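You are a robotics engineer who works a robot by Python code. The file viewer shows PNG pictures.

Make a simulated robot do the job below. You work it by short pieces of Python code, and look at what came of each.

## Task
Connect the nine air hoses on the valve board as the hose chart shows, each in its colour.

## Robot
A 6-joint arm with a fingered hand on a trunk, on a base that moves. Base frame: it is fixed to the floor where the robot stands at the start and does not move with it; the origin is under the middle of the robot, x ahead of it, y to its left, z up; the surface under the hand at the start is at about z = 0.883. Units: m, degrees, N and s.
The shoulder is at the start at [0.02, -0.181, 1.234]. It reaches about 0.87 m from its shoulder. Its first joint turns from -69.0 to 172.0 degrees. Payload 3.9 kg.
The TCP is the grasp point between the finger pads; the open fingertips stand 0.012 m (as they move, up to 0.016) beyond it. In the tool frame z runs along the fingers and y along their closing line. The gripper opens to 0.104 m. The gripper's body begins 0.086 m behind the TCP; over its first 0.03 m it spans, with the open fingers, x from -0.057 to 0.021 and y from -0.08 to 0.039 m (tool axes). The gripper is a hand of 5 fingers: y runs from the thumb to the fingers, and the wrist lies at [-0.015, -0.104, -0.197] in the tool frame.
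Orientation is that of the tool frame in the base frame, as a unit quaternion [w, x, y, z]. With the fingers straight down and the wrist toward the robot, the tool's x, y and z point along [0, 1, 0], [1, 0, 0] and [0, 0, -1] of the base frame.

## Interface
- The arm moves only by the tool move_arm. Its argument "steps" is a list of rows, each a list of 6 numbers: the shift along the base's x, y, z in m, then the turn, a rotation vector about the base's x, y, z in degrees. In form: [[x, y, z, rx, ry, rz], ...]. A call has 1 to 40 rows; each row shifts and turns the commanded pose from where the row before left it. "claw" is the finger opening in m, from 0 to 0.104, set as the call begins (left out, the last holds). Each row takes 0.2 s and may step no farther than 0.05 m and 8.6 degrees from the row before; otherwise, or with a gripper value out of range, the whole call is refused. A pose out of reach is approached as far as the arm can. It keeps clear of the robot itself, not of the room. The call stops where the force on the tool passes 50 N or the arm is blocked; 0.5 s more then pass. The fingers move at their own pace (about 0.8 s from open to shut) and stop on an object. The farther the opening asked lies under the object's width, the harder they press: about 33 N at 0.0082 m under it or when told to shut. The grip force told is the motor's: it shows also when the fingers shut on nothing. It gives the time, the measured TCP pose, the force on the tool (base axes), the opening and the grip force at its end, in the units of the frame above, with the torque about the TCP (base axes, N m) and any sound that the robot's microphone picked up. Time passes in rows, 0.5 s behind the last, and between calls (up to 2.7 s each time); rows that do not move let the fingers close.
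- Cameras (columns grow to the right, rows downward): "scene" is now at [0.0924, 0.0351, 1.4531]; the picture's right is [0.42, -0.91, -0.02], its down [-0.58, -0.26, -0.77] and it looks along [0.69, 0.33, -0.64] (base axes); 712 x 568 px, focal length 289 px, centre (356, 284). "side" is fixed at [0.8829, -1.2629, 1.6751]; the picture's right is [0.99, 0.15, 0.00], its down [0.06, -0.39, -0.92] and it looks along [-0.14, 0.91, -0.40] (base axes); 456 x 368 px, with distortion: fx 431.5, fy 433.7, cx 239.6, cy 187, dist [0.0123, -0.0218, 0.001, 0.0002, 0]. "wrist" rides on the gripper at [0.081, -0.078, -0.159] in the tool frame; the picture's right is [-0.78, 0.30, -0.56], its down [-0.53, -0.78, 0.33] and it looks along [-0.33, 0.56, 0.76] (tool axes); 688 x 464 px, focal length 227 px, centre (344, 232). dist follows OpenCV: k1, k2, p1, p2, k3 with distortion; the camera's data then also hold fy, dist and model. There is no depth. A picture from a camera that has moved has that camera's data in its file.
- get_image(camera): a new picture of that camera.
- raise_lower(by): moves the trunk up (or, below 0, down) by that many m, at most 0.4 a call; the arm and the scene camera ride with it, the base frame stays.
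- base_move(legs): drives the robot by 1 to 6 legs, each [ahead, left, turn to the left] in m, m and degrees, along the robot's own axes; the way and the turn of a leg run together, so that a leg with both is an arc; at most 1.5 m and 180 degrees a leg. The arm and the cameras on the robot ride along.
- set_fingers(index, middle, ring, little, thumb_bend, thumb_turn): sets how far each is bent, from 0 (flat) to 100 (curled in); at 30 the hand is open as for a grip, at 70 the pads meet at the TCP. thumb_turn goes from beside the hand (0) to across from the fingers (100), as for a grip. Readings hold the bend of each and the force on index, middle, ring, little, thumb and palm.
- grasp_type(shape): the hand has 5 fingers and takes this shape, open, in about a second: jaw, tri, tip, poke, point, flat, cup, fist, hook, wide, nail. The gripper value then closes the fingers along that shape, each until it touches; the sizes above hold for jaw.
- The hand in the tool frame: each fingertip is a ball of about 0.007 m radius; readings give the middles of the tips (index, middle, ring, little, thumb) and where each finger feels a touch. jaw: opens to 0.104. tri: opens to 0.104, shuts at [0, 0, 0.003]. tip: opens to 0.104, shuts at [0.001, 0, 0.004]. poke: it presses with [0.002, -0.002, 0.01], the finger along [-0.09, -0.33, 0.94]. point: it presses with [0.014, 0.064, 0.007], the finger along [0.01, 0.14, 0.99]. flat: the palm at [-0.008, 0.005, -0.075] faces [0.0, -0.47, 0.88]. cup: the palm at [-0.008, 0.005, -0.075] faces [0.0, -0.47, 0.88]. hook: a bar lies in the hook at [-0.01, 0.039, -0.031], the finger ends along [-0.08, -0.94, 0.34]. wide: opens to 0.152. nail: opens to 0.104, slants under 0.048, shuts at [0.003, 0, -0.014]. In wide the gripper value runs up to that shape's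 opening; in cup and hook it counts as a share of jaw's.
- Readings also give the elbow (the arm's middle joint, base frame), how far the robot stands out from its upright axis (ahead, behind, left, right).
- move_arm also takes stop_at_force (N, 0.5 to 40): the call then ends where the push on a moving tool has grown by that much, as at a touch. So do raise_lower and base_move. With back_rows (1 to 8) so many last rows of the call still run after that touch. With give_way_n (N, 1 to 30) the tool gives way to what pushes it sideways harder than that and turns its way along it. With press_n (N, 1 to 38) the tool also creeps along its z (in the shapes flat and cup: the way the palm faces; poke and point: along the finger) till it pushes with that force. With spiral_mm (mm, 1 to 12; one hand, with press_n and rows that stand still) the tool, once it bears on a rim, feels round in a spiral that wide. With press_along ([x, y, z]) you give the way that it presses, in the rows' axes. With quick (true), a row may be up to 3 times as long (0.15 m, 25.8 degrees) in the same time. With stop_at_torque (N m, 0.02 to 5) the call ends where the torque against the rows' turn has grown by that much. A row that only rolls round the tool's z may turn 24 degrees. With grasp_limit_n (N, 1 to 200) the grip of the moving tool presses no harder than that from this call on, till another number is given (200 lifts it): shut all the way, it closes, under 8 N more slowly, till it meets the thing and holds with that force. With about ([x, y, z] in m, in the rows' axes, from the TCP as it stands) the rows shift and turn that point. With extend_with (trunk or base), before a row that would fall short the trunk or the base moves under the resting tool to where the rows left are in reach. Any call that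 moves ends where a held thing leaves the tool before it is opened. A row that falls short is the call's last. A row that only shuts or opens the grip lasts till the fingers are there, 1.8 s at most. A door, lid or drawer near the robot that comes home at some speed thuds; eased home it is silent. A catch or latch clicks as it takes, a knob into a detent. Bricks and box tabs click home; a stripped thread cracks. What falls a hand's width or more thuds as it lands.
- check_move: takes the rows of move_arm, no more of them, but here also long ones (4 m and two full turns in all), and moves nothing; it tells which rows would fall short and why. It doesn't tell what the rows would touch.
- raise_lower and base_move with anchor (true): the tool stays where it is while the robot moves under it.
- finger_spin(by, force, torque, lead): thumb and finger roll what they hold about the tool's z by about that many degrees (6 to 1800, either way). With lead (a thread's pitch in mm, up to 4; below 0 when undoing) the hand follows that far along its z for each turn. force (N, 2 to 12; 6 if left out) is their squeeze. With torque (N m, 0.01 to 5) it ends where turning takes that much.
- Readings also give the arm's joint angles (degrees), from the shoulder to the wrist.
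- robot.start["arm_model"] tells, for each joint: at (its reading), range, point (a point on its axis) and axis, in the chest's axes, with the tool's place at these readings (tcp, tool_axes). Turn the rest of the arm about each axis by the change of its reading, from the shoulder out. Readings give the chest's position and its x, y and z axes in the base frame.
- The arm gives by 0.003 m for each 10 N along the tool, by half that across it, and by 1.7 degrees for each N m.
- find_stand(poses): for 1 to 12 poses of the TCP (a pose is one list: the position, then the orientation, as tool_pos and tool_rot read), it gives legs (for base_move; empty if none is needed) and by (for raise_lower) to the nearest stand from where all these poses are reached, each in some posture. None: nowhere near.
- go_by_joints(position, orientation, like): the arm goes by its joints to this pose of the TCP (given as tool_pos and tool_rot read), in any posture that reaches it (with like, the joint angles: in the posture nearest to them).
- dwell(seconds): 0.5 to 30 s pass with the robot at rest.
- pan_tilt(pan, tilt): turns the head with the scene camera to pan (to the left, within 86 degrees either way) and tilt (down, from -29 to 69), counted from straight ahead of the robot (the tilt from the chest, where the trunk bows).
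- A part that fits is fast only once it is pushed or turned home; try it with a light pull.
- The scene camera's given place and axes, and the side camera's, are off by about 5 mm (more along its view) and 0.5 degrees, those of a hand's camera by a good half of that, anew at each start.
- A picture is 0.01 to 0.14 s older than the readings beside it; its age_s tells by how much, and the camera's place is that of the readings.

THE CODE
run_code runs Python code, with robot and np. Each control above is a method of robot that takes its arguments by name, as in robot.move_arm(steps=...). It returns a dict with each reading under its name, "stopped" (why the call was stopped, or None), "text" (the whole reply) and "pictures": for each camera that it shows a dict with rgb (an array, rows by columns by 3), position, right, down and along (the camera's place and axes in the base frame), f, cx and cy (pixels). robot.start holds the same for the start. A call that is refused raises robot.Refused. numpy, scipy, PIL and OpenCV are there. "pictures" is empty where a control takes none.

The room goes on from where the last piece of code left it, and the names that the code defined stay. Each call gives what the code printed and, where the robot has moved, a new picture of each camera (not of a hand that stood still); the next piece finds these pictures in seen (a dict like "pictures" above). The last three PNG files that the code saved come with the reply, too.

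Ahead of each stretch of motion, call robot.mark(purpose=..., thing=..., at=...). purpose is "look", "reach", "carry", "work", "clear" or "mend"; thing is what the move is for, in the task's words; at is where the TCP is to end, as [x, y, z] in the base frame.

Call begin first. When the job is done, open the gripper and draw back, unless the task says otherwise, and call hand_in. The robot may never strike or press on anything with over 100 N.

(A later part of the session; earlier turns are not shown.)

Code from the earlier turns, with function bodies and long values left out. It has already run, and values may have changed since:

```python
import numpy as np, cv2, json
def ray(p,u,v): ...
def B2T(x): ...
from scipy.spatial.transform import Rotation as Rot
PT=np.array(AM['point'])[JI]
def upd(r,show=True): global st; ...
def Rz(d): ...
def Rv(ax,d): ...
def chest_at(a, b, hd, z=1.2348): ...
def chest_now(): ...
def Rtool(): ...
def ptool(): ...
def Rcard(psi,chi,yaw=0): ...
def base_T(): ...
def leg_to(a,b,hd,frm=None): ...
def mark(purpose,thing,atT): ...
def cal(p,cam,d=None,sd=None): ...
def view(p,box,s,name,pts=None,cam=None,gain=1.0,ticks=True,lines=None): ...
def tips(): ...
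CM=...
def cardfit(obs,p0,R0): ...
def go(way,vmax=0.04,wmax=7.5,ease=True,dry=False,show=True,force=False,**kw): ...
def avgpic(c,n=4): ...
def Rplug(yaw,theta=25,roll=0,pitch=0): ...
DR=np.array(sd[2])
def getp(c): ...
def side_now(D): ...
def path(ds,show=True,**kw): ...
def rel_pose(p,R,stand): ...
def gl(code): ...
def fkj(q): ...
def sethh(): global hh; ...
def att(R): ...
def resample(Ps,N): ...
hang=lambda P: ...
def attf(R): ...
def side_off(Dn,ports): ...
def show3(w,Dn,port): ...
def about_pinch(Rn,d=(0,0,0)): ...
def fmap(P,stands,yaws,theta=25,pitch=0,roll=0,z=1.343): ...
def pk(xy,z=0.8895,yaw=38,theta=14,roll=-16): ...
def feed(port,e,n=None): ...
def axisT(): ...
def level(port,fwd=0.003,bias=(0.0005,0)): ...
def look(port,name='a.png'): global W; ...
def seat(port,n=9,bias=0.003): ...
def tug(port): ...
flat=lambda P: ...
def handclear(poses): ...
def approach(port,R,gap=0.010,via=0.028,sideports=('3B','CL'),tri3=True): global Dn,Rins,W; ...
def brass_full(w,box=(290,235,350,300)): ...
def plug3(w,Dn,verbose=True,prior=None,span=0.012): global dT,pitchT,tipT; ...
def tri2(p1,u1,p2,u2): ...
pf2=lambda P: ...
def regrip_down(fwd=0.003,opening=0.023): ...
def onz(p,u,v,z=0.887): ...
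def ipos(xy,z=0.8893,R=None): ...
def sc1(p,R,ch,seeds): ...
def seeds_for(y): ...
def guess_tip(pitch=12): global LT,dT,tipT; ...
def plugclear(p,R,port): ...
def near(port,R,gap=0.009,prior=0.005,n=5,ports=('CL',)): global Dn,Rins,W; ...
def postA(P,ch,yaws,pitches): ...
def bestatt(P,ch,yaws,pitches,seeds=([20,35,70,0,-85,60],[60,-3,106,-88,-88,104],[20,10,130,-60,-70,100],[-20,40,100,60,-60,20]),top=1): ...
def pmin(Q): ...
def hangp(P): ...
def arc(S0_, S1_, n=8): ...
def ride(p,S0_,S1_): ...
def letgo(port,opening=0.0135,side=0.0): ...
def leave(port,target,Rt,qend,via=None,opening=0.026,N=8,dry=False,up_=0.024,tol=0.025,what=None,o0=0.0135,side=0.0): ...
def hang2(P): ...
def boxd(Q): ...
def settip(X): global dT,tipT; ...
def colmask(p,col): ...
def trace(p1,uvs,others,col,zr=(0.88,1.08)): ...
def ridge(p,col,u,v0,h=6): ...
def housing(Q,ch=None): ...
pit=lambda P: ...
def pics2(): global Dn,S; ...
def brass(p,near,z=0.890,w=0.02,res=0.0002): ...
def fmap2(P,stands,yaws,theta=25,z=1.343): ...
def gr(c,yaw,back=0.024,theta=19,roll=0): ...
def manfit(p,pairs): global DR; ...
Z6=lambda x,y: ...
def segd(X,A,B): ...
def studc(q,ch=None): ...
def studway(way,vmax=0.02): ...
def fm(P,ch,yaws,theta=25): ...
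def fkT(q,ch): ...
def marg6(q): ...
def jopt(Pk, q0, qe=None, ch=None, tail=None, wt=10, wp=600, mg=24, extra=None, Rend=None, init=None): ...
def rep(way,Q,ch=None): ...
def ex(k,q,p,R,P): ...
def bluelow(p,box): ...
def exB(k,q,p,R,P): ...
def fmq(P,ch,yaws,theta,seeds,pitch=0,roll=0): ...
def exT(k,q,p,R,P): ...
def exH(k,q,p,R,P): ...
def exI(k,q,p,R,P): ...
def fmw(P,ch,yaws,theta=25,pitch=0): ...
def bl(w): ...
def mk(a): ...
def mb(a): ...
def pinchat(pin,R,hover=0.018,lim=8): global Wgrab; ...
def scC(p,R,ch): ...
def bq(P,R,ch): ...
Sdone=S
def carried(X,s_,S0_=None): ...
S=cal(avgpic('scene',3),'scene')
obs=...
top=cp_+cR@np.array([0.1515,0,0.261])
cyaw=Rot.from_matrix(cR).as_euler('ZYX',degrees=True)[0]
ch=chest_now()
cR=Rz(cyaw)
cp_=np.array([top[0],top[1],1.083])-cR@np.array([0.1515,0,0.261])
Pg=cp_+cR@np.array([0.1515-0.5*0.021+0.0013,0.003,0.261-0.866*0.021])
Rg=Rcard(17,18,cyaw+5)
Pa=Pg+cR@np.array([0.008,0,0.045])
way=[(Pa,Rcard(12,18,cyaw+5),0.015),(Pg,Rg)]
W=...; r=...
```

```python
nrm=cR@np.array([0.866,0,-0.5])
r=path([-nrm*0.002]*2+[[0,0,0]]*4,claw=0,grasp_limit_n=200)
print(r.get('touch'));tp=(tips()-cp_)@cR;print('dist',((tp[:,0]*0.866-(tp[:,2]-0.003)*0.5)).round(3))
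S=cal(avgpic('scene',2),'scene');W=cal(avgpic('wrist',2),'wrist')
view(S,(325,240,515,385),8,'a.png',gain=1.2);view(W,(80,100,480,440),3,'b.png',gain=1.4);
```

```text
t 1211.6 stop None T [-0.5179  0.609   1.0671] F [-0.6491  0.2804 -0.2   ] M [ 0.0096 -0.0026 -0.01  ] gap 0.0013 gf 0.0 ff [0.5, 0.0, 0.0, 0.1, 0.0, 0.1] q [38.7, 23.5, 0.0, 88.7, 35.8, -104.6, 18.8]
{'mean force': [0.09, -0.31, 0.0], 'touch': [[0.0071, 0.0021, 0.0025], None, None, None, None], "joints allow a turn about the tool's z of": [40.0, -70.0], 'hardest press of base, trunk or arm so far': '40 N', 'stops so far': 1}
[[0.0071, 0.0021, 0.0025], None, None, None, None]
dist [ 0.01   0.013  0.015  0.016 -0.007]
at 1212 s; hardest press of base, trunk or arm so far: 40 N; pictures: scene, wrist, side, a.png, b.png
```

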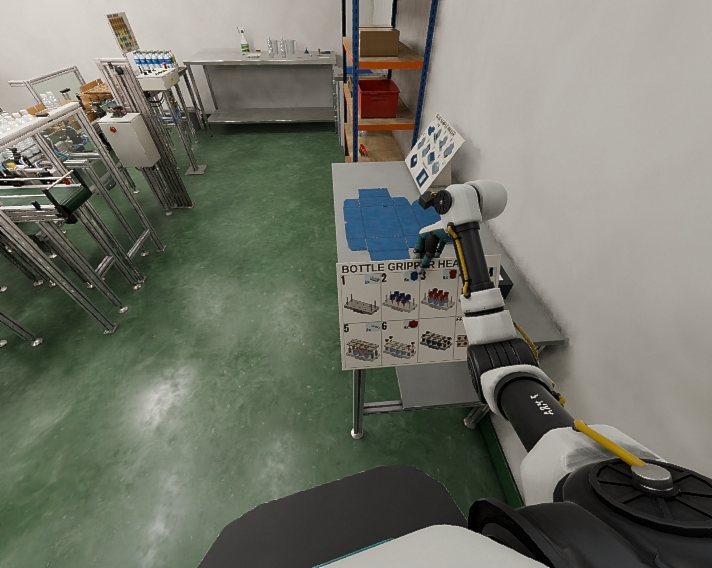

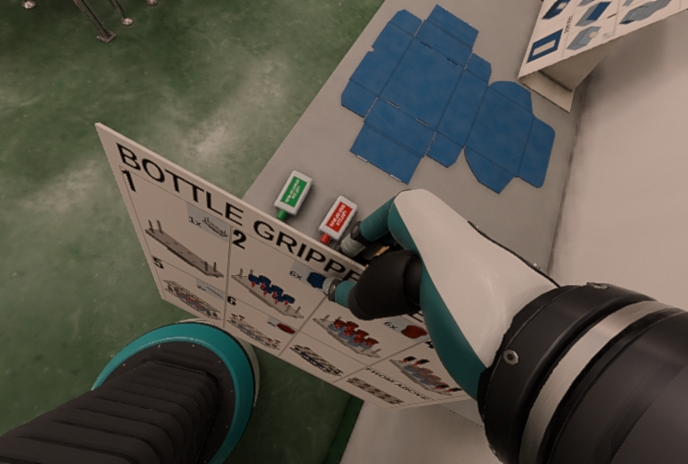

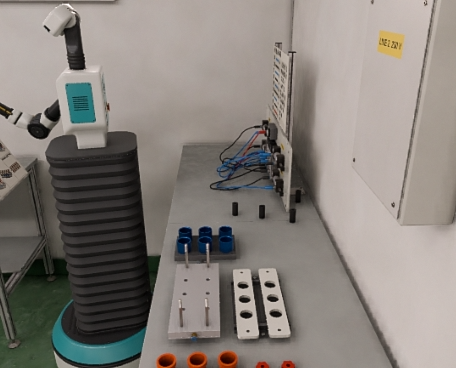

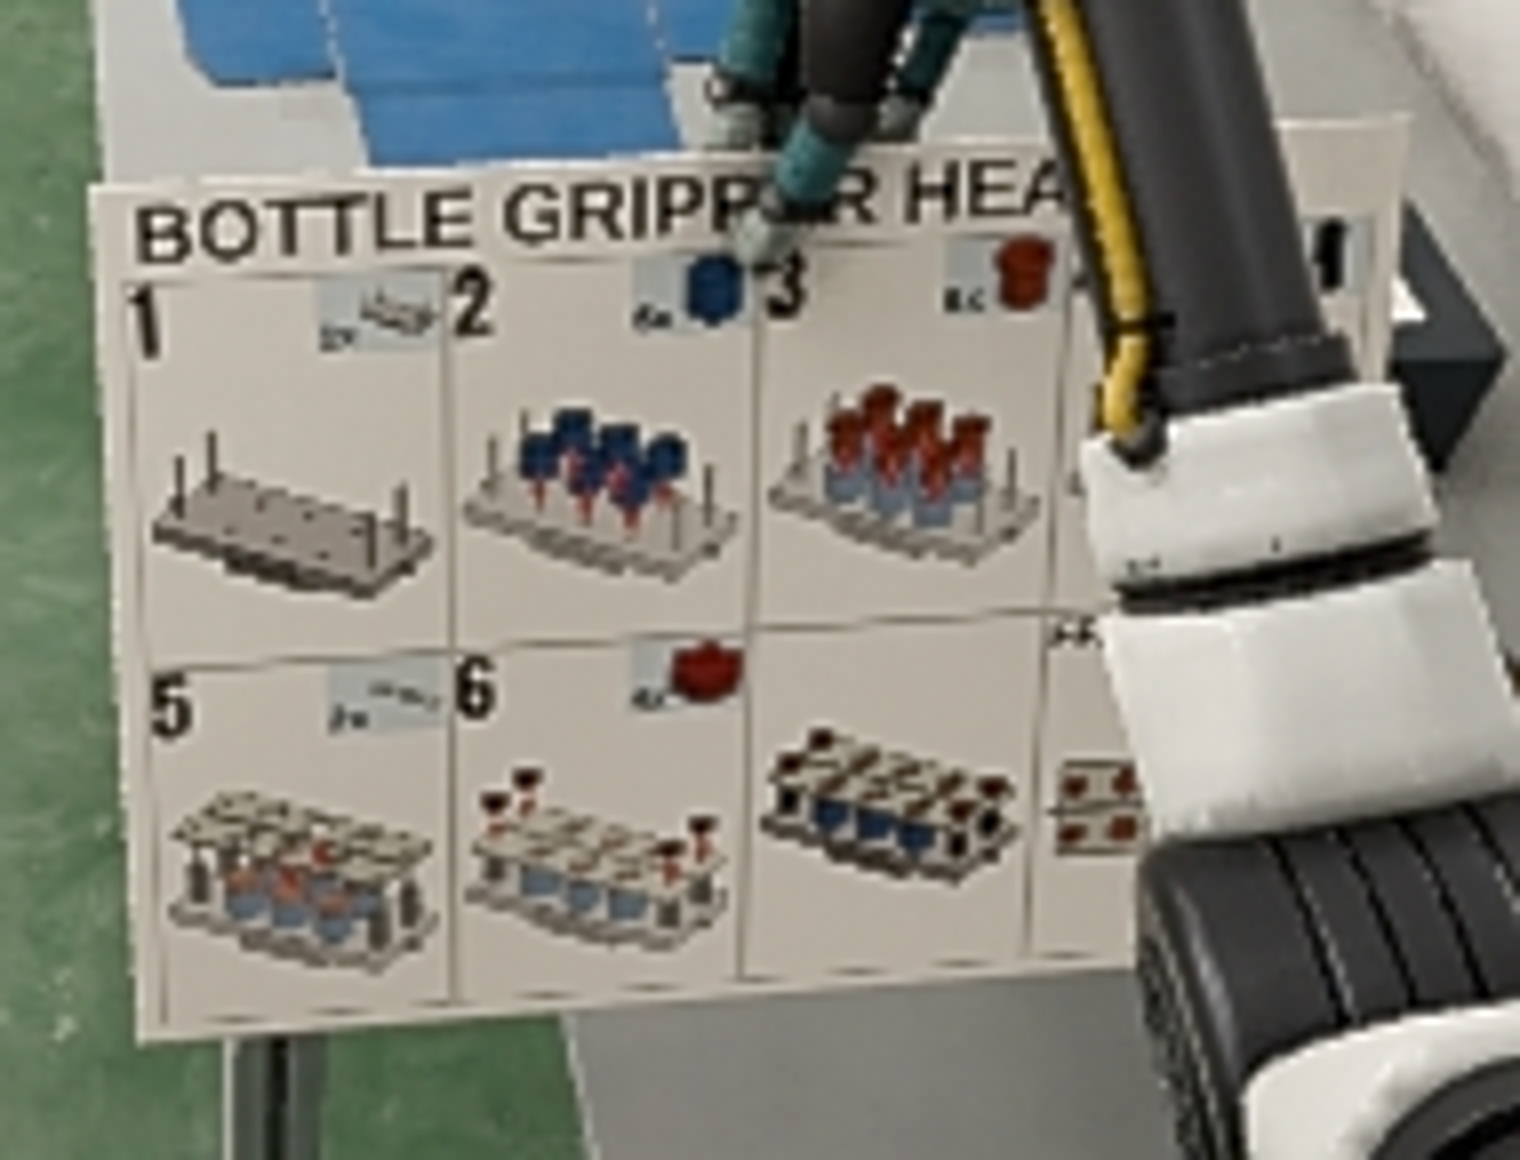

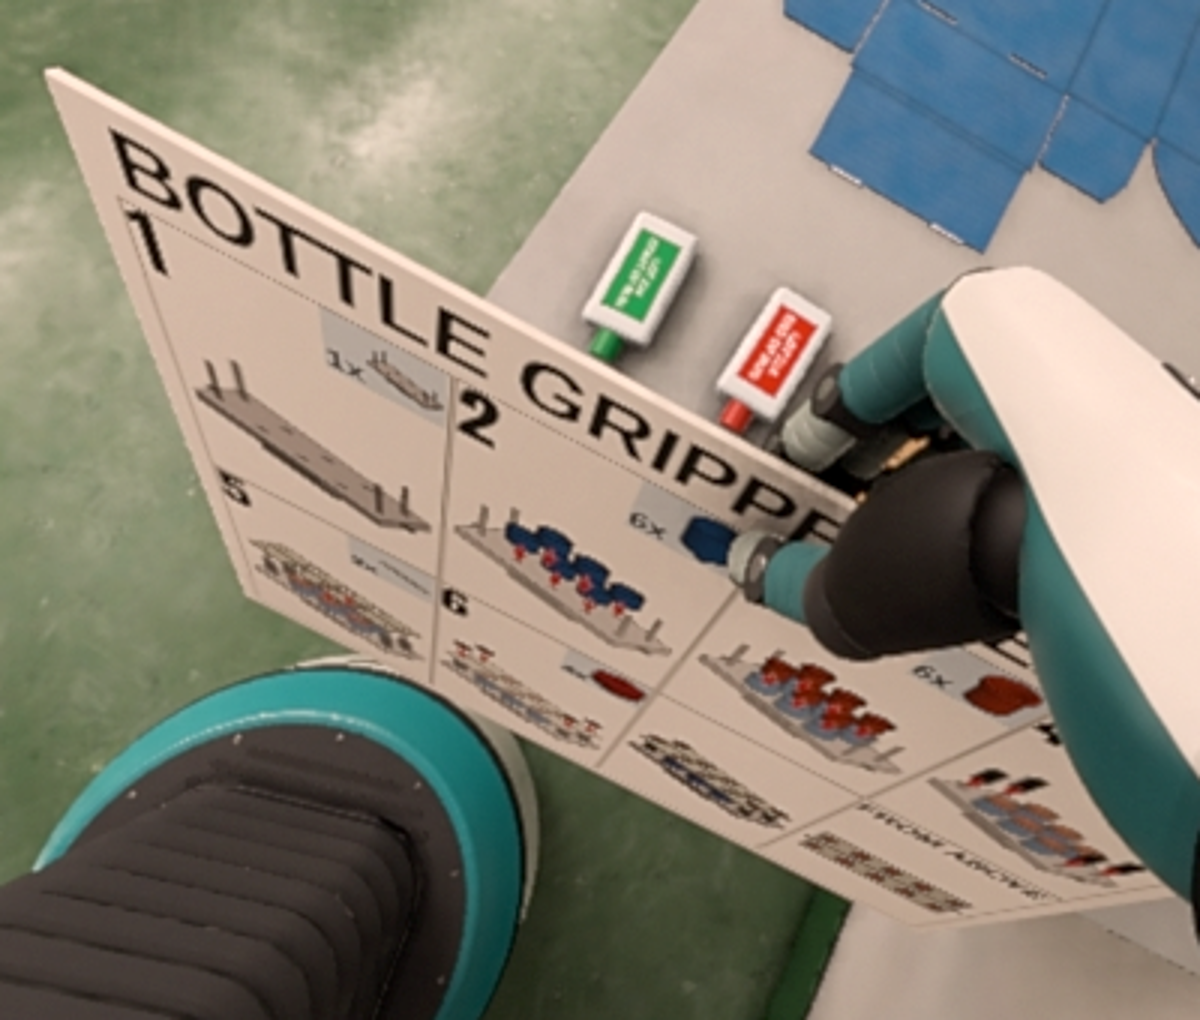

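```python
r=path([[0,0,0]]*2)
print(r.get('touch'));tp=(tips()-cp_)@cR;print('dist',((tp[:,0]*0.866-(tp[:,2]-0.003)*0.5)).round(3))
S=cal(avgpic('scene',2),'scene');W=cal(avgpic('wrist',2),'wrist')
view(S,(325,240,515,385),8,'a.png',gain=1.2);view(W,(80,100,480,440),3,'b.png',gain=1.4);
```

```text
t 1212.7 stop None T [-0.5176  0.6087  1.0666] F [ 1.1316 -0.4118  0.4   ] M [-0.1491  0.0613  0.05  ] gap 0.0 gf 32.6 ff [16.7, 7.8, 4.3, 1.0, 28.9, 0.1] q [38.6, 23.6, 0.0, 88.7, 36.1, -104.4, 18.8]
{'mean force': [-0.15, 0.23, 0.12], 'touch': [[0.0072, 0.0034, 0.0033], [-0.0088, 0.0008, 0.002], [-0.0268, -0.0018, 0.0003], [-0.0405, -0.0033, -0.0125], [0.001, -0.0005, 0.0028]], "joints allow a turn about the tool's z of": [40.0, -70.0], 'hardest press of base, trunk or arm so far': '40 N', 'stops so far': 1}
[[0.0072, 0.0034, 0.0033], [-0.0088, 0.0008, 0.002], [-0.0268, -0.0018, 0.0003], [-0.0405, -0.0033, -0.0125], [0.001, -0.0005, 0.0028]]
dist [ 0.008  0.009  0.008  0.008 -0.002]
at 1213 s; hardest press of base, trunk or arm so far: 40 N; pictures: scene, wrist, side, a.png, b.png
```

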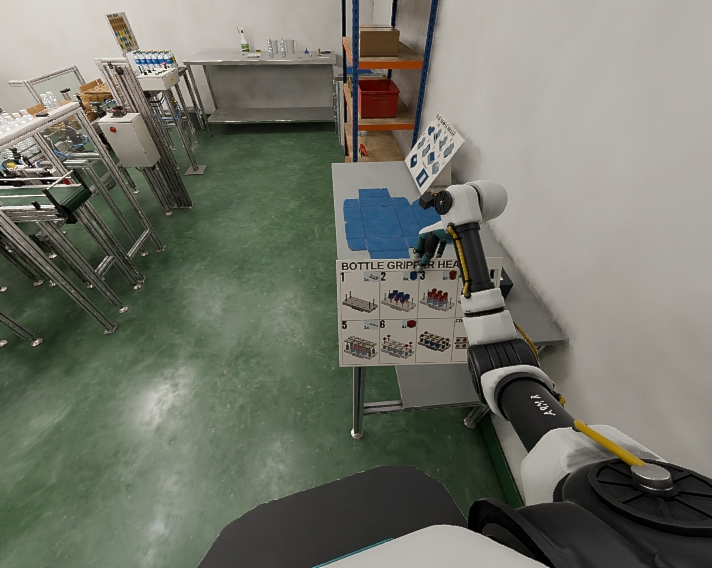

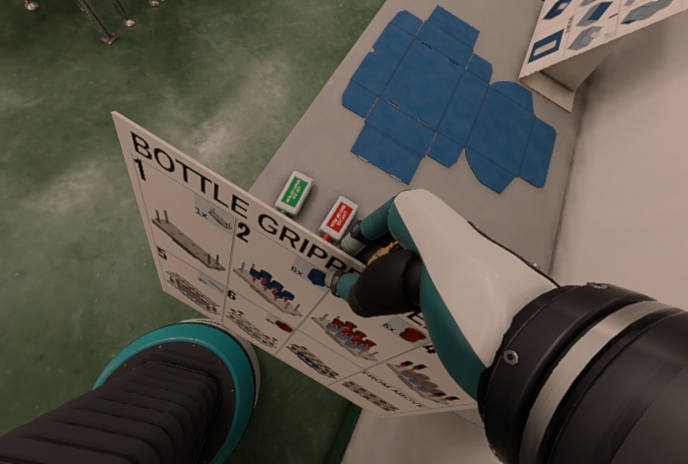

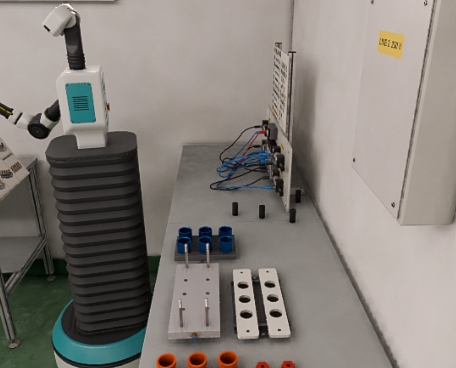

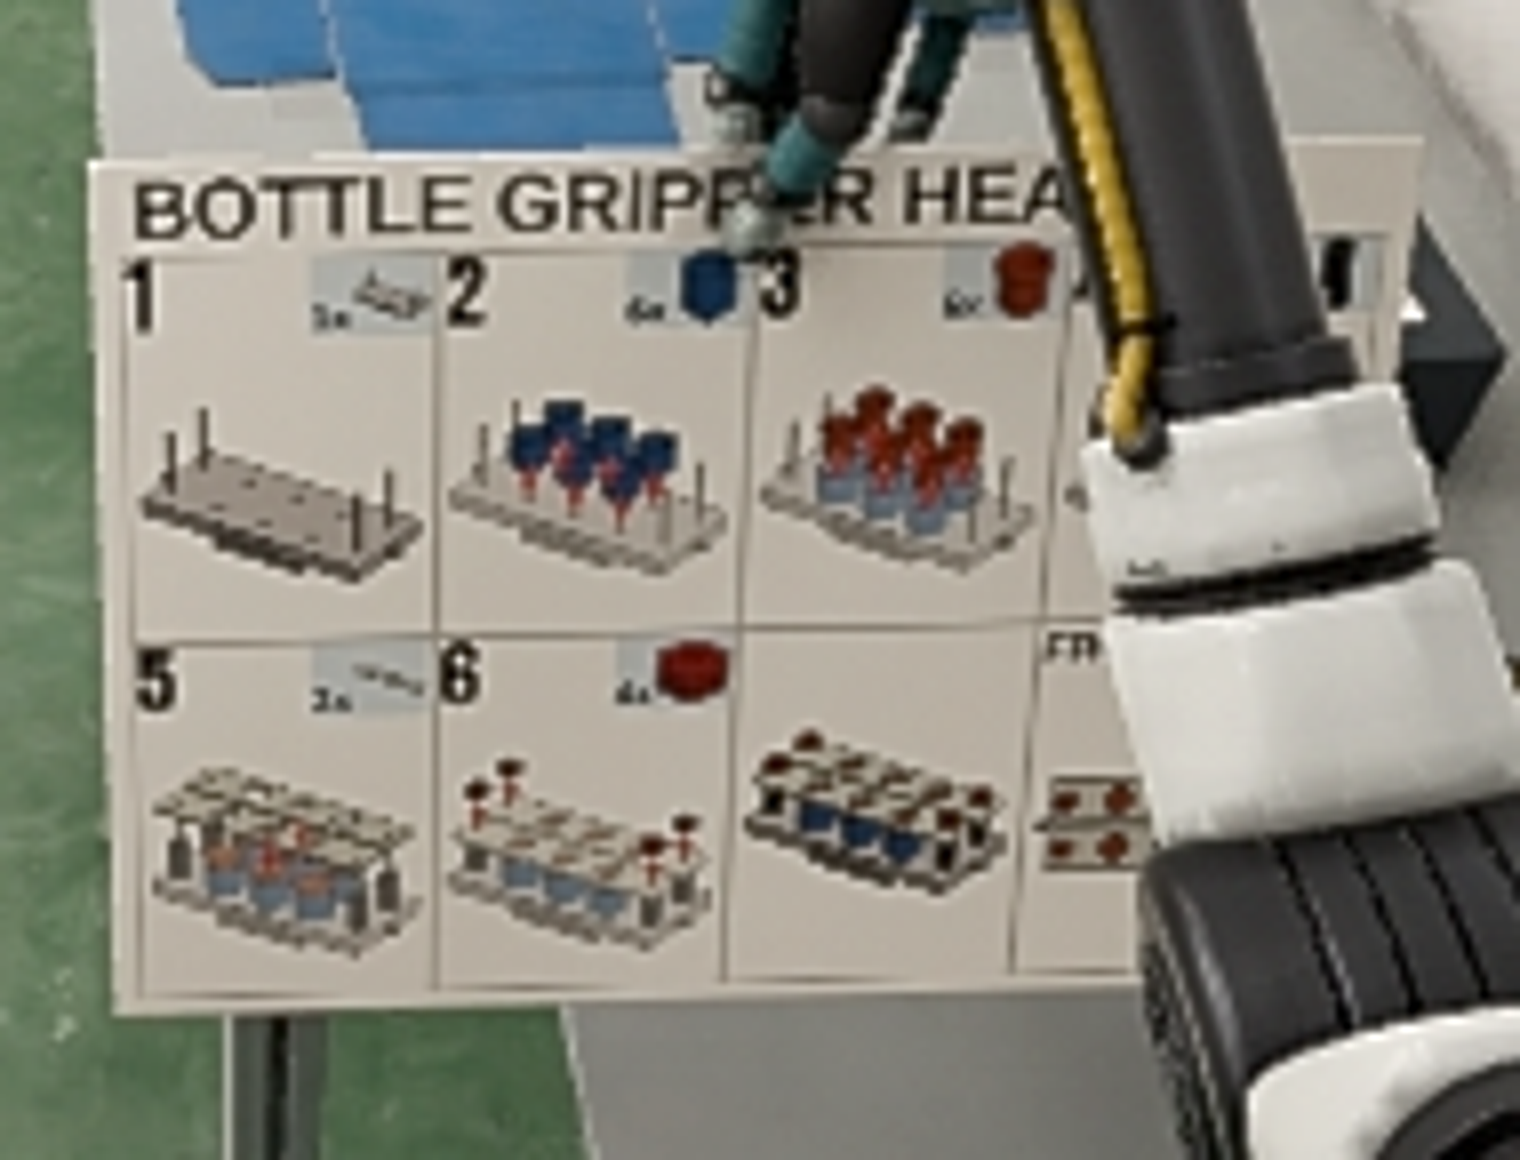

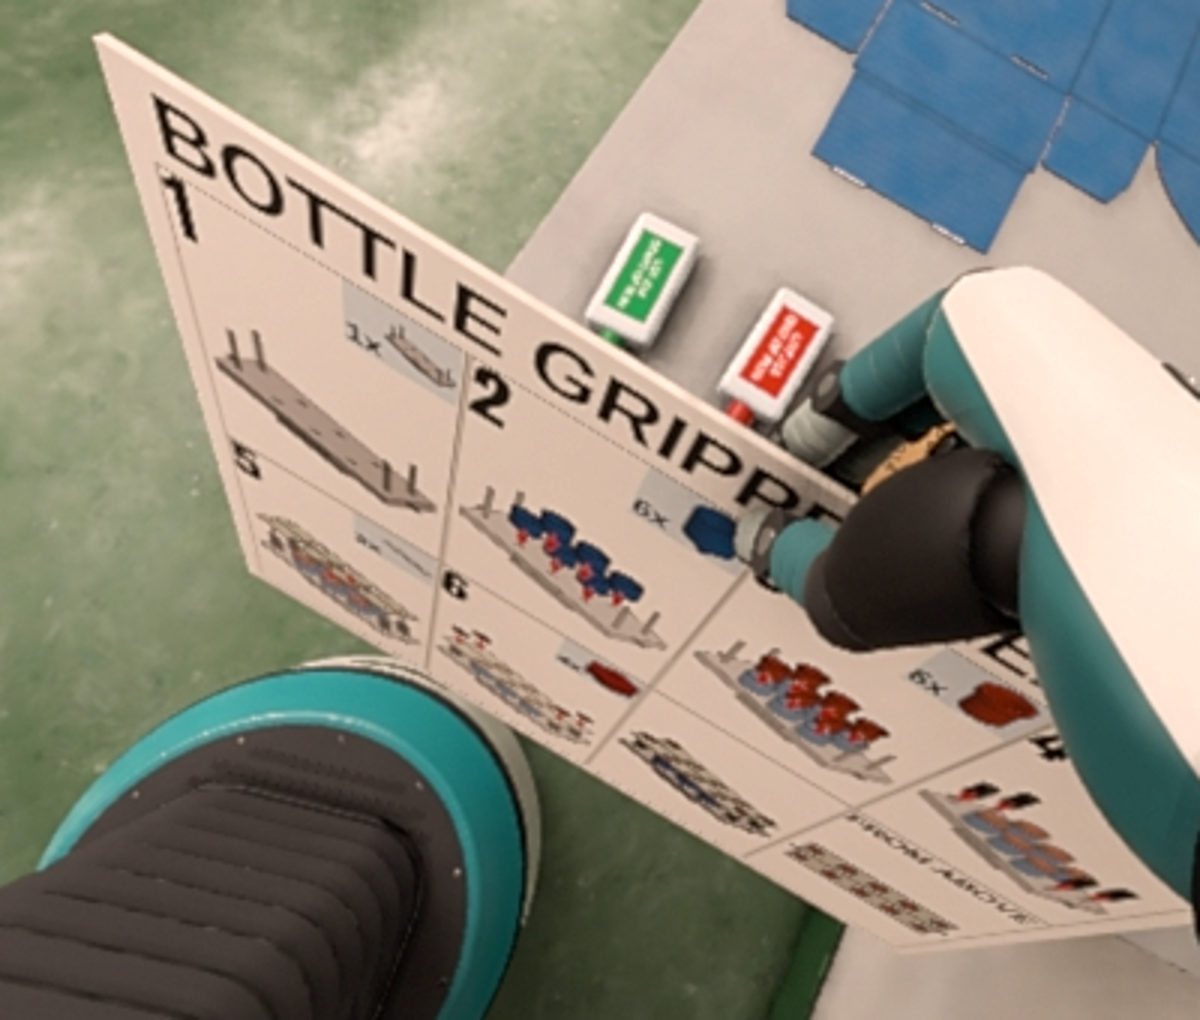

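```python
obs=[(S,'TL',336.1,260.3),(S,'TR',503,257.8),(S,'BL',339.5,367),(W,'TL',111,113),(W,'BL',163,290.3),(W,'BR',379,416)]
cp_,cR=cardfit(obs,cp_,cR);eul=Rot.from_matrix(cR).as_euler('ZYX',degrees=True);print(cp_,eul)
prel=cR.T@(ptool()-cp_);Rrel=cR.T@Rtool();print(prel,Rrel.round(3))
def cardhand(o,yaw,tilt=0,dpsi=0):
    # hand pose for a card with origin o; tilt>0 tips it toward the robot; dpsi: extra lean of the hand
    R=Rz(yaw)@Rv([0,1,0],-tilt);return np.array(o)+R@prel,R@Rv([0,1,0],-dpsi)@Rrel
seeds=[[30,20,60,-20,-100,30],[20,50,70,20,-100,10],[39,23,88,36,-104,19]]
for h in (-5,5,15):
  for b in (0.56,0.60,0.64,0.68):
    out=[]
    for a,o,t in ((-0.04,(0.385,0.445,0.93),12),(-0.04,(0.385,0.445,0.881),0),(-0.04,(0.45,0.445,0.881),0),(0.08,(0.605,0.44,0.881),0),(0.11,(0.605,0.44,0.881),0)):
        p,R=cardhand(o,-2.4,t);m,q=bq(p,R,chest_at(a,b,h,1.341));out.append(m)
    print(h,b,out)
```

```text
res [-0.2 -1.  -0.7 -0.3 -1.1 -1.3  0.   0.9 -0.4 -0.3  0.6  0.3]
[-0.3809  0.5916  0.8239] [172.4798  -0.8232   0.498 ]
[0.1412 0.003  0.2407] [[-0.039  0.943 -0.329]
 [ 0.956  0.131  0.263]
 [ 0.291 -0.305 -0.907]]
-5 0.56 [-99, 2, 12, 14, 13]
-5 0.6 [-99, 2, 14, 15, 16]
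-5 0.64 [-99, 1, 14, 10, 16]
-5 0.68 [-99, 2, 15, -99, 17]
5 0.56 [-99, -99, 8, 16, 9]
5 0.6 [-99, -99, 8, 15, 9]
5 0.64 [-99, -99, 8, 16, 9]
5 0.68 [0, 1, 9, 17, 10]
15 0.56 [-99, -99, 5, 10, 5]
15 0.6 [1, 0, 5, 10, 6]
15 0.64 [16, 4, 6, 11, 7]
15 0.68 [-99, 9, 8, 12, 9]
at 1213 s; hardest press of base, trunk or arm so far: 40 N; pictures: none, as the robot has not moved
```

```python
DRnow=DR.copy()
for nm,u in (('3B tip',(330+825/5,190+903/5)),('3A tip',(330+800/5,190+852/5)),('4A tip',(330+490/5,190+772/5)),('red',(330+615/5,190+735/5)),('1A tip',(330+770/5,190+768/5))):
    o,d=ray(Sdone,*u);oT=B2T(o);dd=B2T(o+d)-oT;print(nm,(oT+dd*(0.883-oT[2])/dd[2]).round(3),(oT+dd*(0.92-oT[2])/dd[2]).round(3))
seeds=[[30,20,60,-20,-100,30],[20,50,70,20,-100,10],[39,23,88,36,-104,19]]
sdA=[[10,10,90,-25,-90,110],[-10,30,110,-10,-90,110]];sdB=[[10,40,90,80,-75,-50],[0,60,100,90,-70,-50],[-20,60,100,110,-80,-70]]
def bq2(P,R,ch,sd):
    s,q=sc1(np.array(P),R,ch,sd);return -99 if q is None else int(s)
for h in (-5,5,15,25):
  for b in (0.58,0.62,0.66,0.69):
    ch=chest_at(-0.06,b,h,1.341)
    o1=[bq(*cardhand(o,-2.4,t,dp),ch)[0] for o,t,dp in (((0.38,0.44,0.92),12,0),((0.38,0.44,0.881),0,0),((0.38,0.44,0.881),0,5))]
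    o2=[bq2((a,0.46,0.915),Rplug(0,theta=30),ch,sdA) for a in (0.38,0.49,0.60)]
    o3=[bq2((a,0.46,0.915),Rplug(180,theta=-25),ch,sdB) for a in (0.38,0.49,0.60)]
    print(h,b,o1,o2,o3)
```

```text
3B tip [0.576 0.397 0.883] [0.553 0.412 0.92 ]
3A tip [0.604 0.407 0.883] [0.579 0.421 0.92 ]
4A tip [0.618 0.567 0.883] [0.593 0.573 0.92 ]
red [0.657 0.5   0.883] [0.63  0.509 0.92 ]
1A tip [0.653 0.418 0.883] [0.626 0.431 0.92 ]
-5 0.58 [-99, 4, 7] [-99, -99, -2] [-15, -5, 14]
-5 0.62 [-99, 4, 6] [-99, -99, 3] [-5, 8, 10]
-5 0.66 [-99, 4, 6] [-99, -15, 6] [22, 24, -99]
-5 0.69 [-99, 5, 7] [-99, -15, 8] [24, 26, -99]
5 0.58 [-99, 0, 3] [-99, -15, 7] [14, 15, 27]
5 0.62 [-99, 0, 3] [-99, -15, 10] [26, 30, 32]
5 0.66 [-99, 1, 5] [-15, -15, 14] [27, 31, 32]
5 0.69 [3, 3, 6] [-15, -15, 17] [29, 32, 28]
15 0.58 [-99, -99, 3] [-99, -15, 11] [19, 37, 39]
15 0.62 [9, 3, 7] [-15, -15, 12] [20, 41, 39]
15 0.66 [21, 6, 12] [-15, -15, 17] [21, 43, 39]
15 0.69 [-99, 9, 16] [-15, -2, 23] [23, 45, 38]
25 0.58 [-99, 13, 20] [-15, -15, 15] [15, 34, 46]
25 0.62 [-99, 24, 30] [-15, 0, 24] [10, 35, 47]
25 0.66 [-99, 36, -99] [-6, 21, 31] [-99, 32, 48]
25 0.69 [-99, -99, -99] [17, 24, 32] [-99, 25, 49]
at 1213 s; hardest press of base, trunk or arm so far: 40 N; pictures: none, as the robot has not moved
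```

```python
S7_=(-0.06,0.645,17)
ch=chest_now();cy=eul[0];o0=cp_.copy();R0c=cR.copy();piv=o0+R0c@np.array([0.05,0,0])
def tipped(t,lift):
    Rr=Rot.from_rotvec(-(Rz(cy)@[0,1,0])*np.radians(t)).as_matrix()
    return piv+Rr@(ptool()-piv)+np.array(lift),Rr@Rtool()
pe_,Re_=rel_pose(*cardhand((0.405,0.44,0.93),-2.4,10),S7_)
print(pe_,bq(pe_,Re_,ch))
w1=tipped(4,(0,0,0.003));w2=tipped(9,(0,0,0.016));w3=tipped(10,(0,0.008,0.06))
way=[w1+(0.005,),w2+(0.01,),w3+(0.02,),(pe_,Re_)]
print([w[0].round(3) for w in way]);print(go(way,dry=True,vmax=0.02,wmax=3))
```

```text
[-0.4629  0.6544  1.1916] (8, [35, 44, 112, 54, -107, 38])
[array([-0.501,  0.607,  1.075]), array([-0.479,  0.604,  1.093]), array([-0.475,  0.611,  1.138]), array([-0.463,  0.654,  1.192])]
rows 14 err 0.0 qmin [  29.   24.   89.   36. -107.   19.] qmax [  38.   44.  112.   54. -101.   38.] qend [  35.   44.  112.   54. -107.   38.] step 4.0 elbow minz 1.104 wrist max a,b -0.378 0.716
    hand a<=-0.408 (end -0.408) z>=1.071 b<=0.742 | cam a<=-0.395
True
at 1213 s; hardest press of base, trunk or arm so far: 40 N; pictures: scene, wrist, side
```

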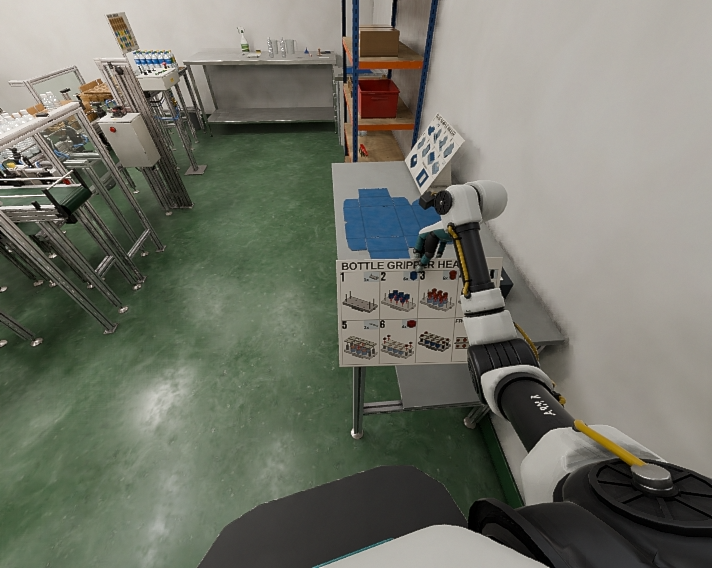

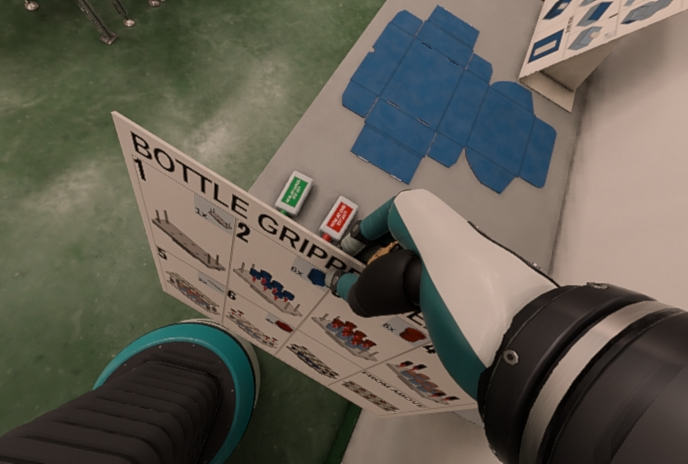

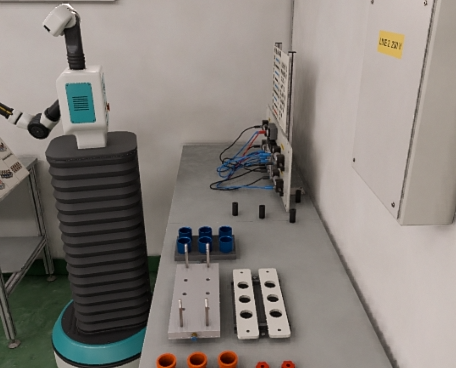

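```python
mark('carry','instruction card back to its place',cardhand((0.38,0.44,0.881),-2.4)[0])
r=go(way,vmax=0.02,wmax=3);print(r.get('touch'),r.get('heard'))
S=cal(avgpic('scene',2),'scene');W=cal(avgpic('wrist',2),'wrist')
view(S,(300,180,560,400),6,'a.png',gain=1.2);view(W,(80,80,480,440),3,'b.png',gain=1.4);
```

```text
rows 14 err 0.0 qmin [  29.   24.   89.   36. -107.   19.] qmax [  38.   44.  112.   54. -101.   38.] qend [  35.   44.  112.   54. -107.   38.] step 4.0 elbow minz 1.104 wrist max a,b -0.378 0.716
    hand a<=-0.408 (end -0.408) z>=1.071 b<=0.742 | cam a<=-0.395
t 1215.8 stop None T [-0.4615  0.6551  1.1917] F [-0.8417 -0.8072 -2.5   ] M [-0.0237  0.0272  0.    ] gap 0.0 gf 32.4 ff [19.8, 6.5, 3.7, 0.0, 29.3, 0.0] q [35.3, 44.7, 0.0, 112.9, 54.7, -107.2, 38.8]
{'touch': [[0.0081, 0.0042, 0.0044], [-0.0097, 0.0004, 0.0029], [-0.0262, -0.0039, -0.0008], None, [0.0003, -0.0018, 0.002]], "joints allow a turn about the tool's z of": [10.0, -80.0], 'hardest press of base, trunk or arm so far': '40 N', 'stops so far': 1}
[[0.0081, 0.0042, 0.0044], [-0.0097, 0.0004, 0.0029], [-0.0262, -0.0039, -0.0008], None, [0.0003, -0.0018, 0.002]] None
at 1216 s; hardest press of base, trunk or arm so far: 40 N; pictures: scene, wrist, side, a.png, b.png
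```

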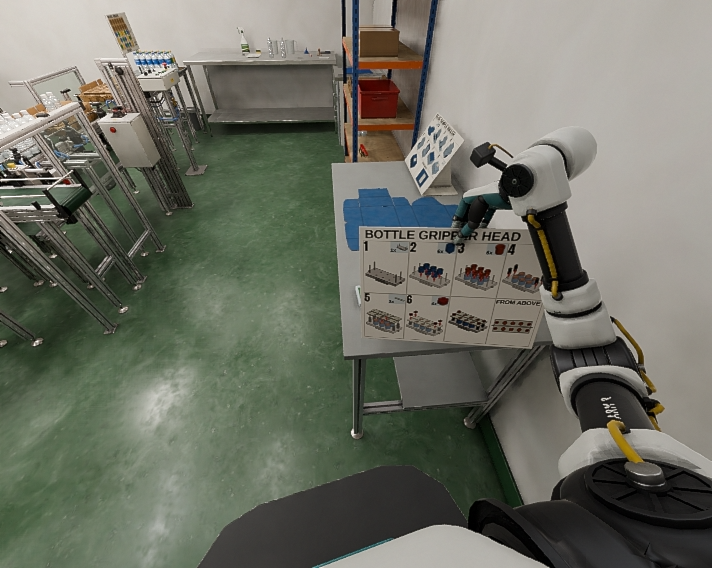

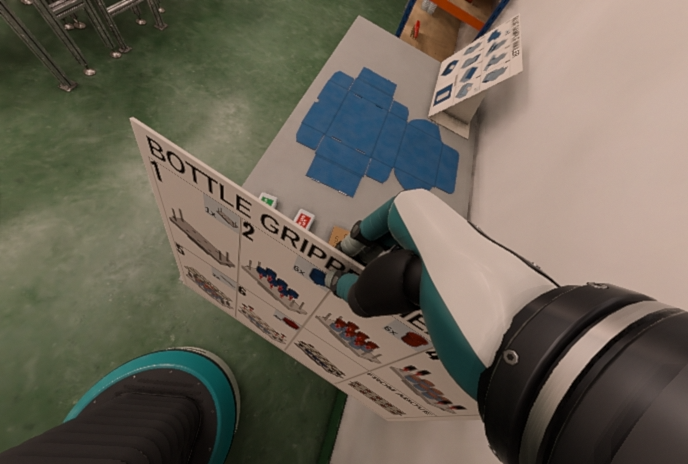

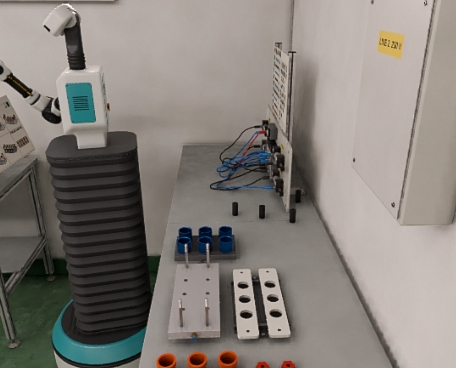

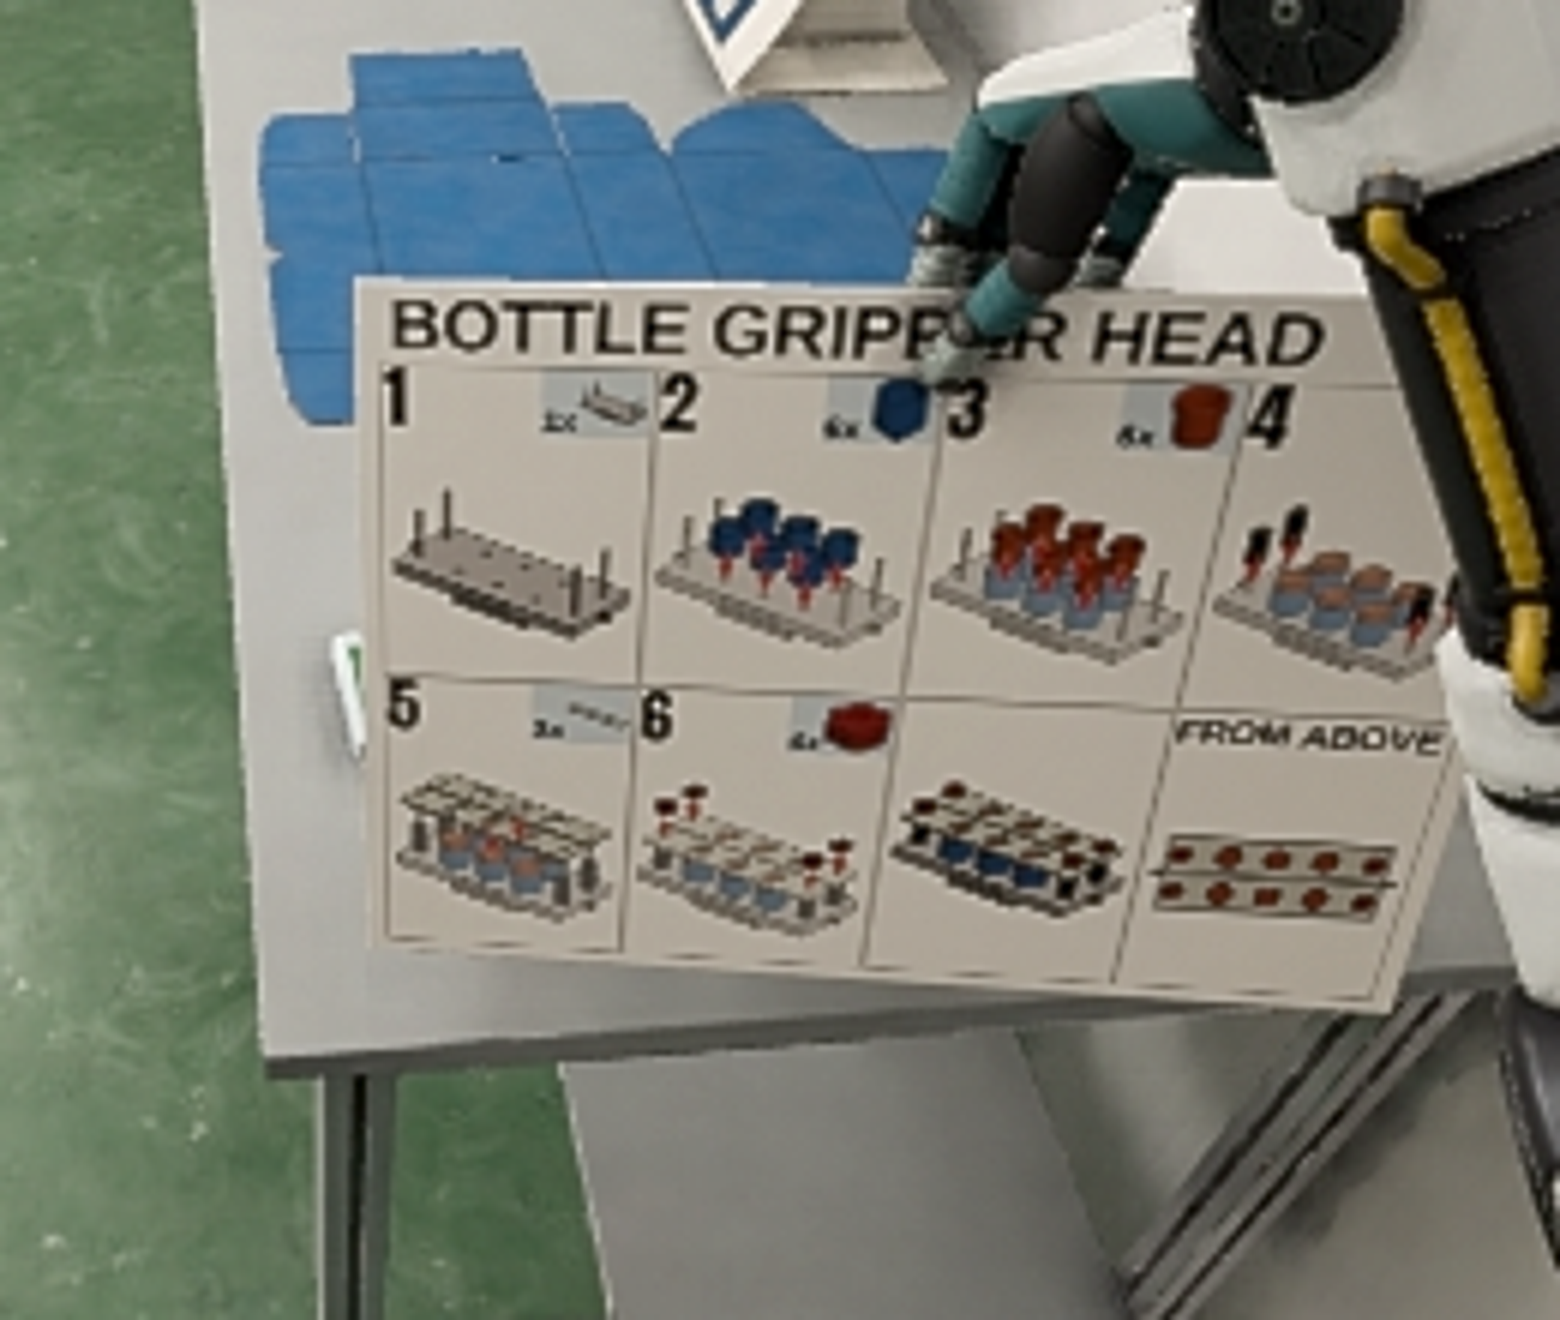

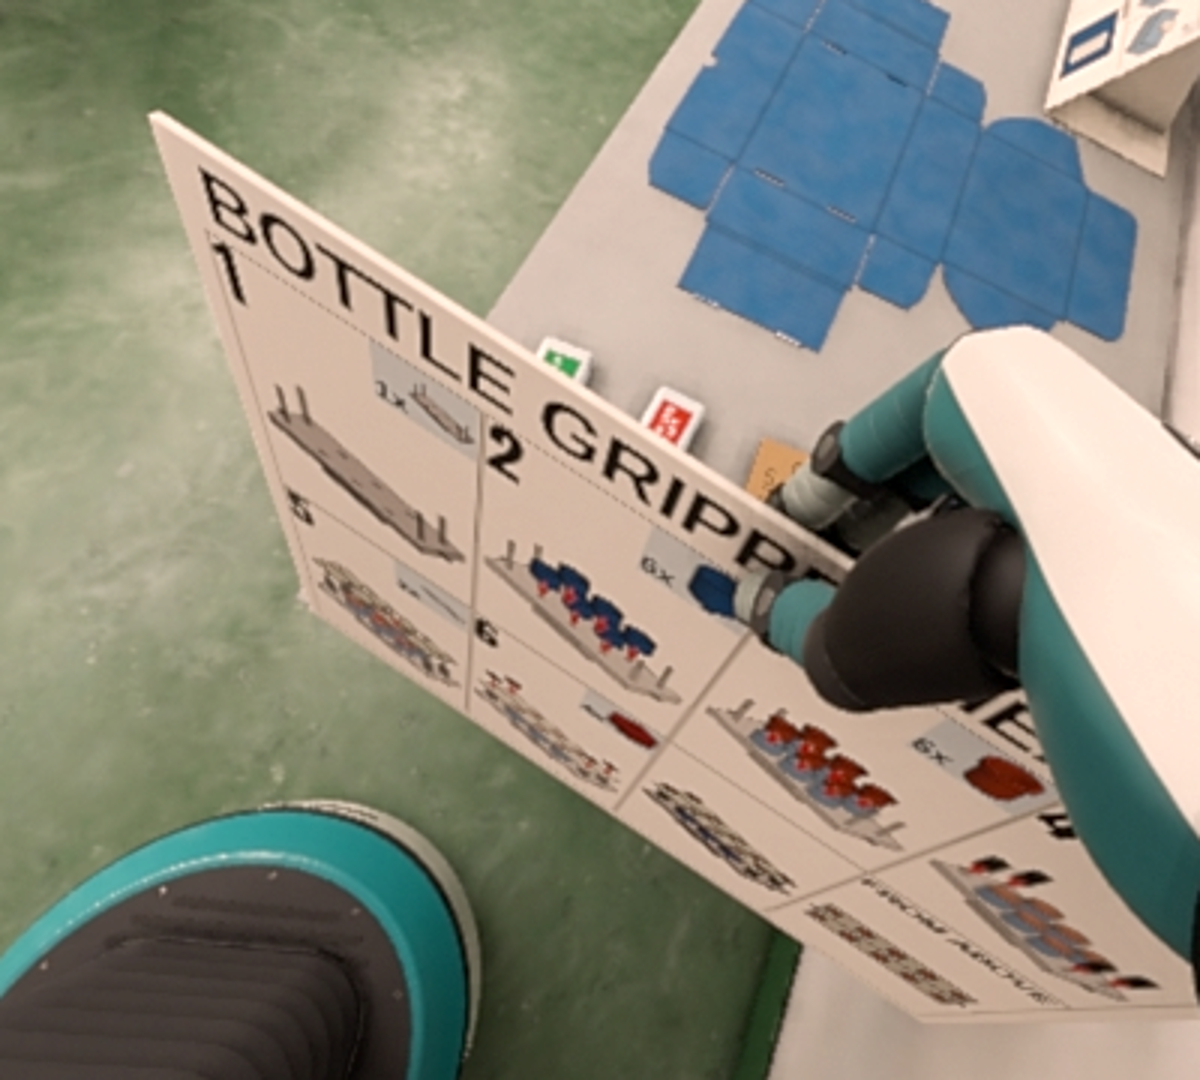

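```python
obs=[(S,'TL',359.2,226.8),(S,'BL',361.7,337.8),(S,'BR',532,348.8),(W,'TL',129.7,118.7),(W,'BL',183.3,284),(W,'BR',385,421)]
ch_,hR=cardfit(obs,cp_+[0,0,0.1],cR);print(ch_,Rot.from_matrix(hR).as_euler('ZYX',degrees=True))
Cn={k:ch_+hR@np.array(v) for k,v in CM.items()};print({k:v.round(3) for k,v in Cn.items()})
prel_h=hR.T@(ptool()-ch_);Rrel_h=hR.T@Rtool();print(prel_h,Rrel_h.round(3))
B0=base_T();Sm=(0.0,0.60,-85)
for A_,B_ in ((B0,Sm),(Sm,S7_)):
    print(leg_to(*B_,frm=A_))
    for s_ in arc(A_,B_): print(np.round(s_,3),{k:carried(Cn[k],s_)[:2].round(2).tolist() for k in ('BL','BR','KL','KR')})
```

```text
res [-0.3 -0.4 -1.3 -0.4 -1.3  0.4  0.1  0.6 -0.6 -0.6  1.8  0.6]
[-0.3733  0.6501  0.9275] [164.4723 -12.9163  -3.7042]
{'BL': array([-0.432,  0.449,  0.917]), 'BR': array([-0.314,  0.851,  0.944]), 'TL': array([-0.523,  0.457,  1.202]), 'TR': array([-0.405,  0.859,  1.228]), 'KL': array([-0.608,  0.498,  0.959]), 'KR': array([-0.49 ,  0.9  ,  0.986])}
[0.1432 0.0034 0.239 ] [[-0.059  0.921 -0.385]
 [ 0.932  0.189  0.309]
 [ 0.358 -0.34  -0.87 ]]
[-0.18346036063559515, -0.22254069576338145, 89.03487373859411]
[   0.066    0.376 -162.906] {'BL': [-0.43, 0.39], 'BR': [-0.39, 0.8], 'KL': [-0.61, 0.4], 'KR': [-0.57, 0.82]}
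[   0.077    0.411 -151.776] {'BL': [-0.41, 0.32], 'BR': [-0.45, 0.74], 'KL': [-0.59, 0.3], 'KR': [-0.63, 0.72]}
[   0.08     0.447 -140.647] {'BL': [-0.38, 0.27], 'BR': [-0.5, 0.67], 'KL': [-0.55, 0.21], 'KR': [-0.68, 0.61]}
[   0.077    0.482 -129.517] {'BL': [-0.34, 0.22], 'BR': [-0.54, 0.59], 'KL': [-0.5, 0.13], 'KR': [-0.7, 0.5]}
[   0.067    0.517 -118.388] {'BL': [-0.29, 0.18], 'BR': [-0.56, 0.5], 'KL': [-0.43, 0.06], 'KR': [-0.7, 0.38]}
[   0.05     0.549 -107.259] {'BL': [-0.24, 0.15], 'BR': [-0.56, 0.41], 'KL': [-0.35, 0.0], 'KR': [-0.67, 0.27]}
[  0.028   0.577 -96.129] {'BL': [-0.18, 0.13], 'BR': [-0.54, 0.33], 'KL': [-0.26, -0.03], 'KR': [-0.63, 0.17]}
[ -0.    0.6 -85. ] {'BL': [-0.11, 0.12], 'BR': [-0.51, 0.25], 'KL': [-0.16, -0.06], 'KR': [-0.56, 0.07]}
[-0.08579484197565793, 0.0043009893881467065, 102.0]
[ -0.002   0.611 -72.25 ] {'BL': [-0.01, 0.12], 'BR': [-0.42, 0.15], 'KL': [-0.02, -0.06], 'KR': [-0.44, -0.03]}
[ -0.005   0.621 -59.5  ] {'BL': [0.1, 0.14], 'BR': [-0.32, 0.08], 'KL': [0.13, -0.04], 'KR': [-0.29, -0.1]}
[ -0.011   0.629 -46.75 ] {'BL': [0.2, 0.18], 'BR': [-0.19, 0.03], 'KL': [0.27, 0.01], 'KR': [-0.13, -0.14]}
[ -0.019   0.637 -34.   ] {'BL': [0.28, 0.25], 'BR': [-0.07, 0.02], 'KL': [0.39, 0.1], 'KR': [0.04, -0.14]}
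[ -0.029   0.642 -21.25 ] {'BL': [0.35, 0.33], 'BR': [0.06, 0.03], 'KL': [0.49, 0.21], 'KR': [0.2, -0.1]}
[-0.039  0.646 -8.5  ] {'BL': [0.4, 0.42], 'BR': [0.19, 0.06], 'KL': [0.56, 0.33], 'KR': [0.35, -0.03]}
[-0.049  0.646  4.25 ] {'BL': [0.43, 0.53], 'BR': [0.3, 0.13], 'KL': [0.6, 0.47], 'KR': [0.47, 0.08]}
[-0.06   0.645 17.   ] {'BL': [0.43, 0.63], 'BR': [0.39, 0.22], 'KL': [0.61, 0.62], 'KR': [0.58, 0.2]}
at 1216 s; hardest press of base, trunk or arm so far: 40 N; pictures: none, as the robot has not moved
```

```python
Sm=(-0.02,0.60,-85);S7_=(-0.06,0.635,19)
L1=leg_to(*Sm,frm=B0);L2=leg_to(*S7_,frm=Sm);print(L1,L2,max(s_[0] for s_ in arc(B0,Sm)))
mark('carry','instruction card back to its place',cardhand((0.38,0.44,0.881),-2.4)[0])
r=upd(robot.base_move(legs=[L1,L2]));print(base_T(),r.get('heard'),r.get('touch'))
S=cal(avgpic('scene',3),'scene');W=cal(avgpic('wrist',2),'wrist')
print(PT if len(str(PT))<1500 else list(PT))
```

```text
[-0.16935734236087258, -0.2396384208129391, 89.03487373859411] [-0.06059128647984924, 0.008716144837485215, 104.0] 0.07322248891505569
t 1224.3 stop None T [0.5271 0.4671 1.1904] F [ 0.6142 -0.7891 -3.    ] M [ 0.0456 -0.0228 -0.02  ] gap 0.0 gf 33.2 ff [20.1, 4.0, 4.8, 0.0, 28.2, 0.1] q [35.3, 44.7, 0.0, 112.9, 54.7, -107.2, 38.8]
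{'touch': [[0.0066, 0.0026, 0.0035], [-0.0104, 0.0001, 0.0024], [-0.0272, -0.0026, -0.0009], None, [-0.0002, -0.0008, 0.0021]], 'hardest press of base, trunk or arm so far': '40 N', 'stops so far': 1, 'cut short': 'leg 1'}
(np.float64(-0.05240755025276736), np.float64(0.6333566336461818), np.float64(20.76512626140589)) None [[0.0066, 0.0026, 0.0035], [-0.0104, 0.0001, 0.0024], [-0.0272, -0.0026, -0.0009], None, [-0.0002, -0.0008, 0.0021]]
[[ 0.0377 -0.1095  0.0012]
 [ 0.0377 -0.1792  0.0013]
 [ 0.2825 -0.1451  0.2234]
 [ 0.3611 -0.1346  0.2868]
 [ 0.4802 -0.1759  0.4611]
 [ 0.5151 -0.176   0.4185]]
at 1224 s; hardest press of base, trunk or arm so far: 40 N; pictures: scene, wrist, side
```

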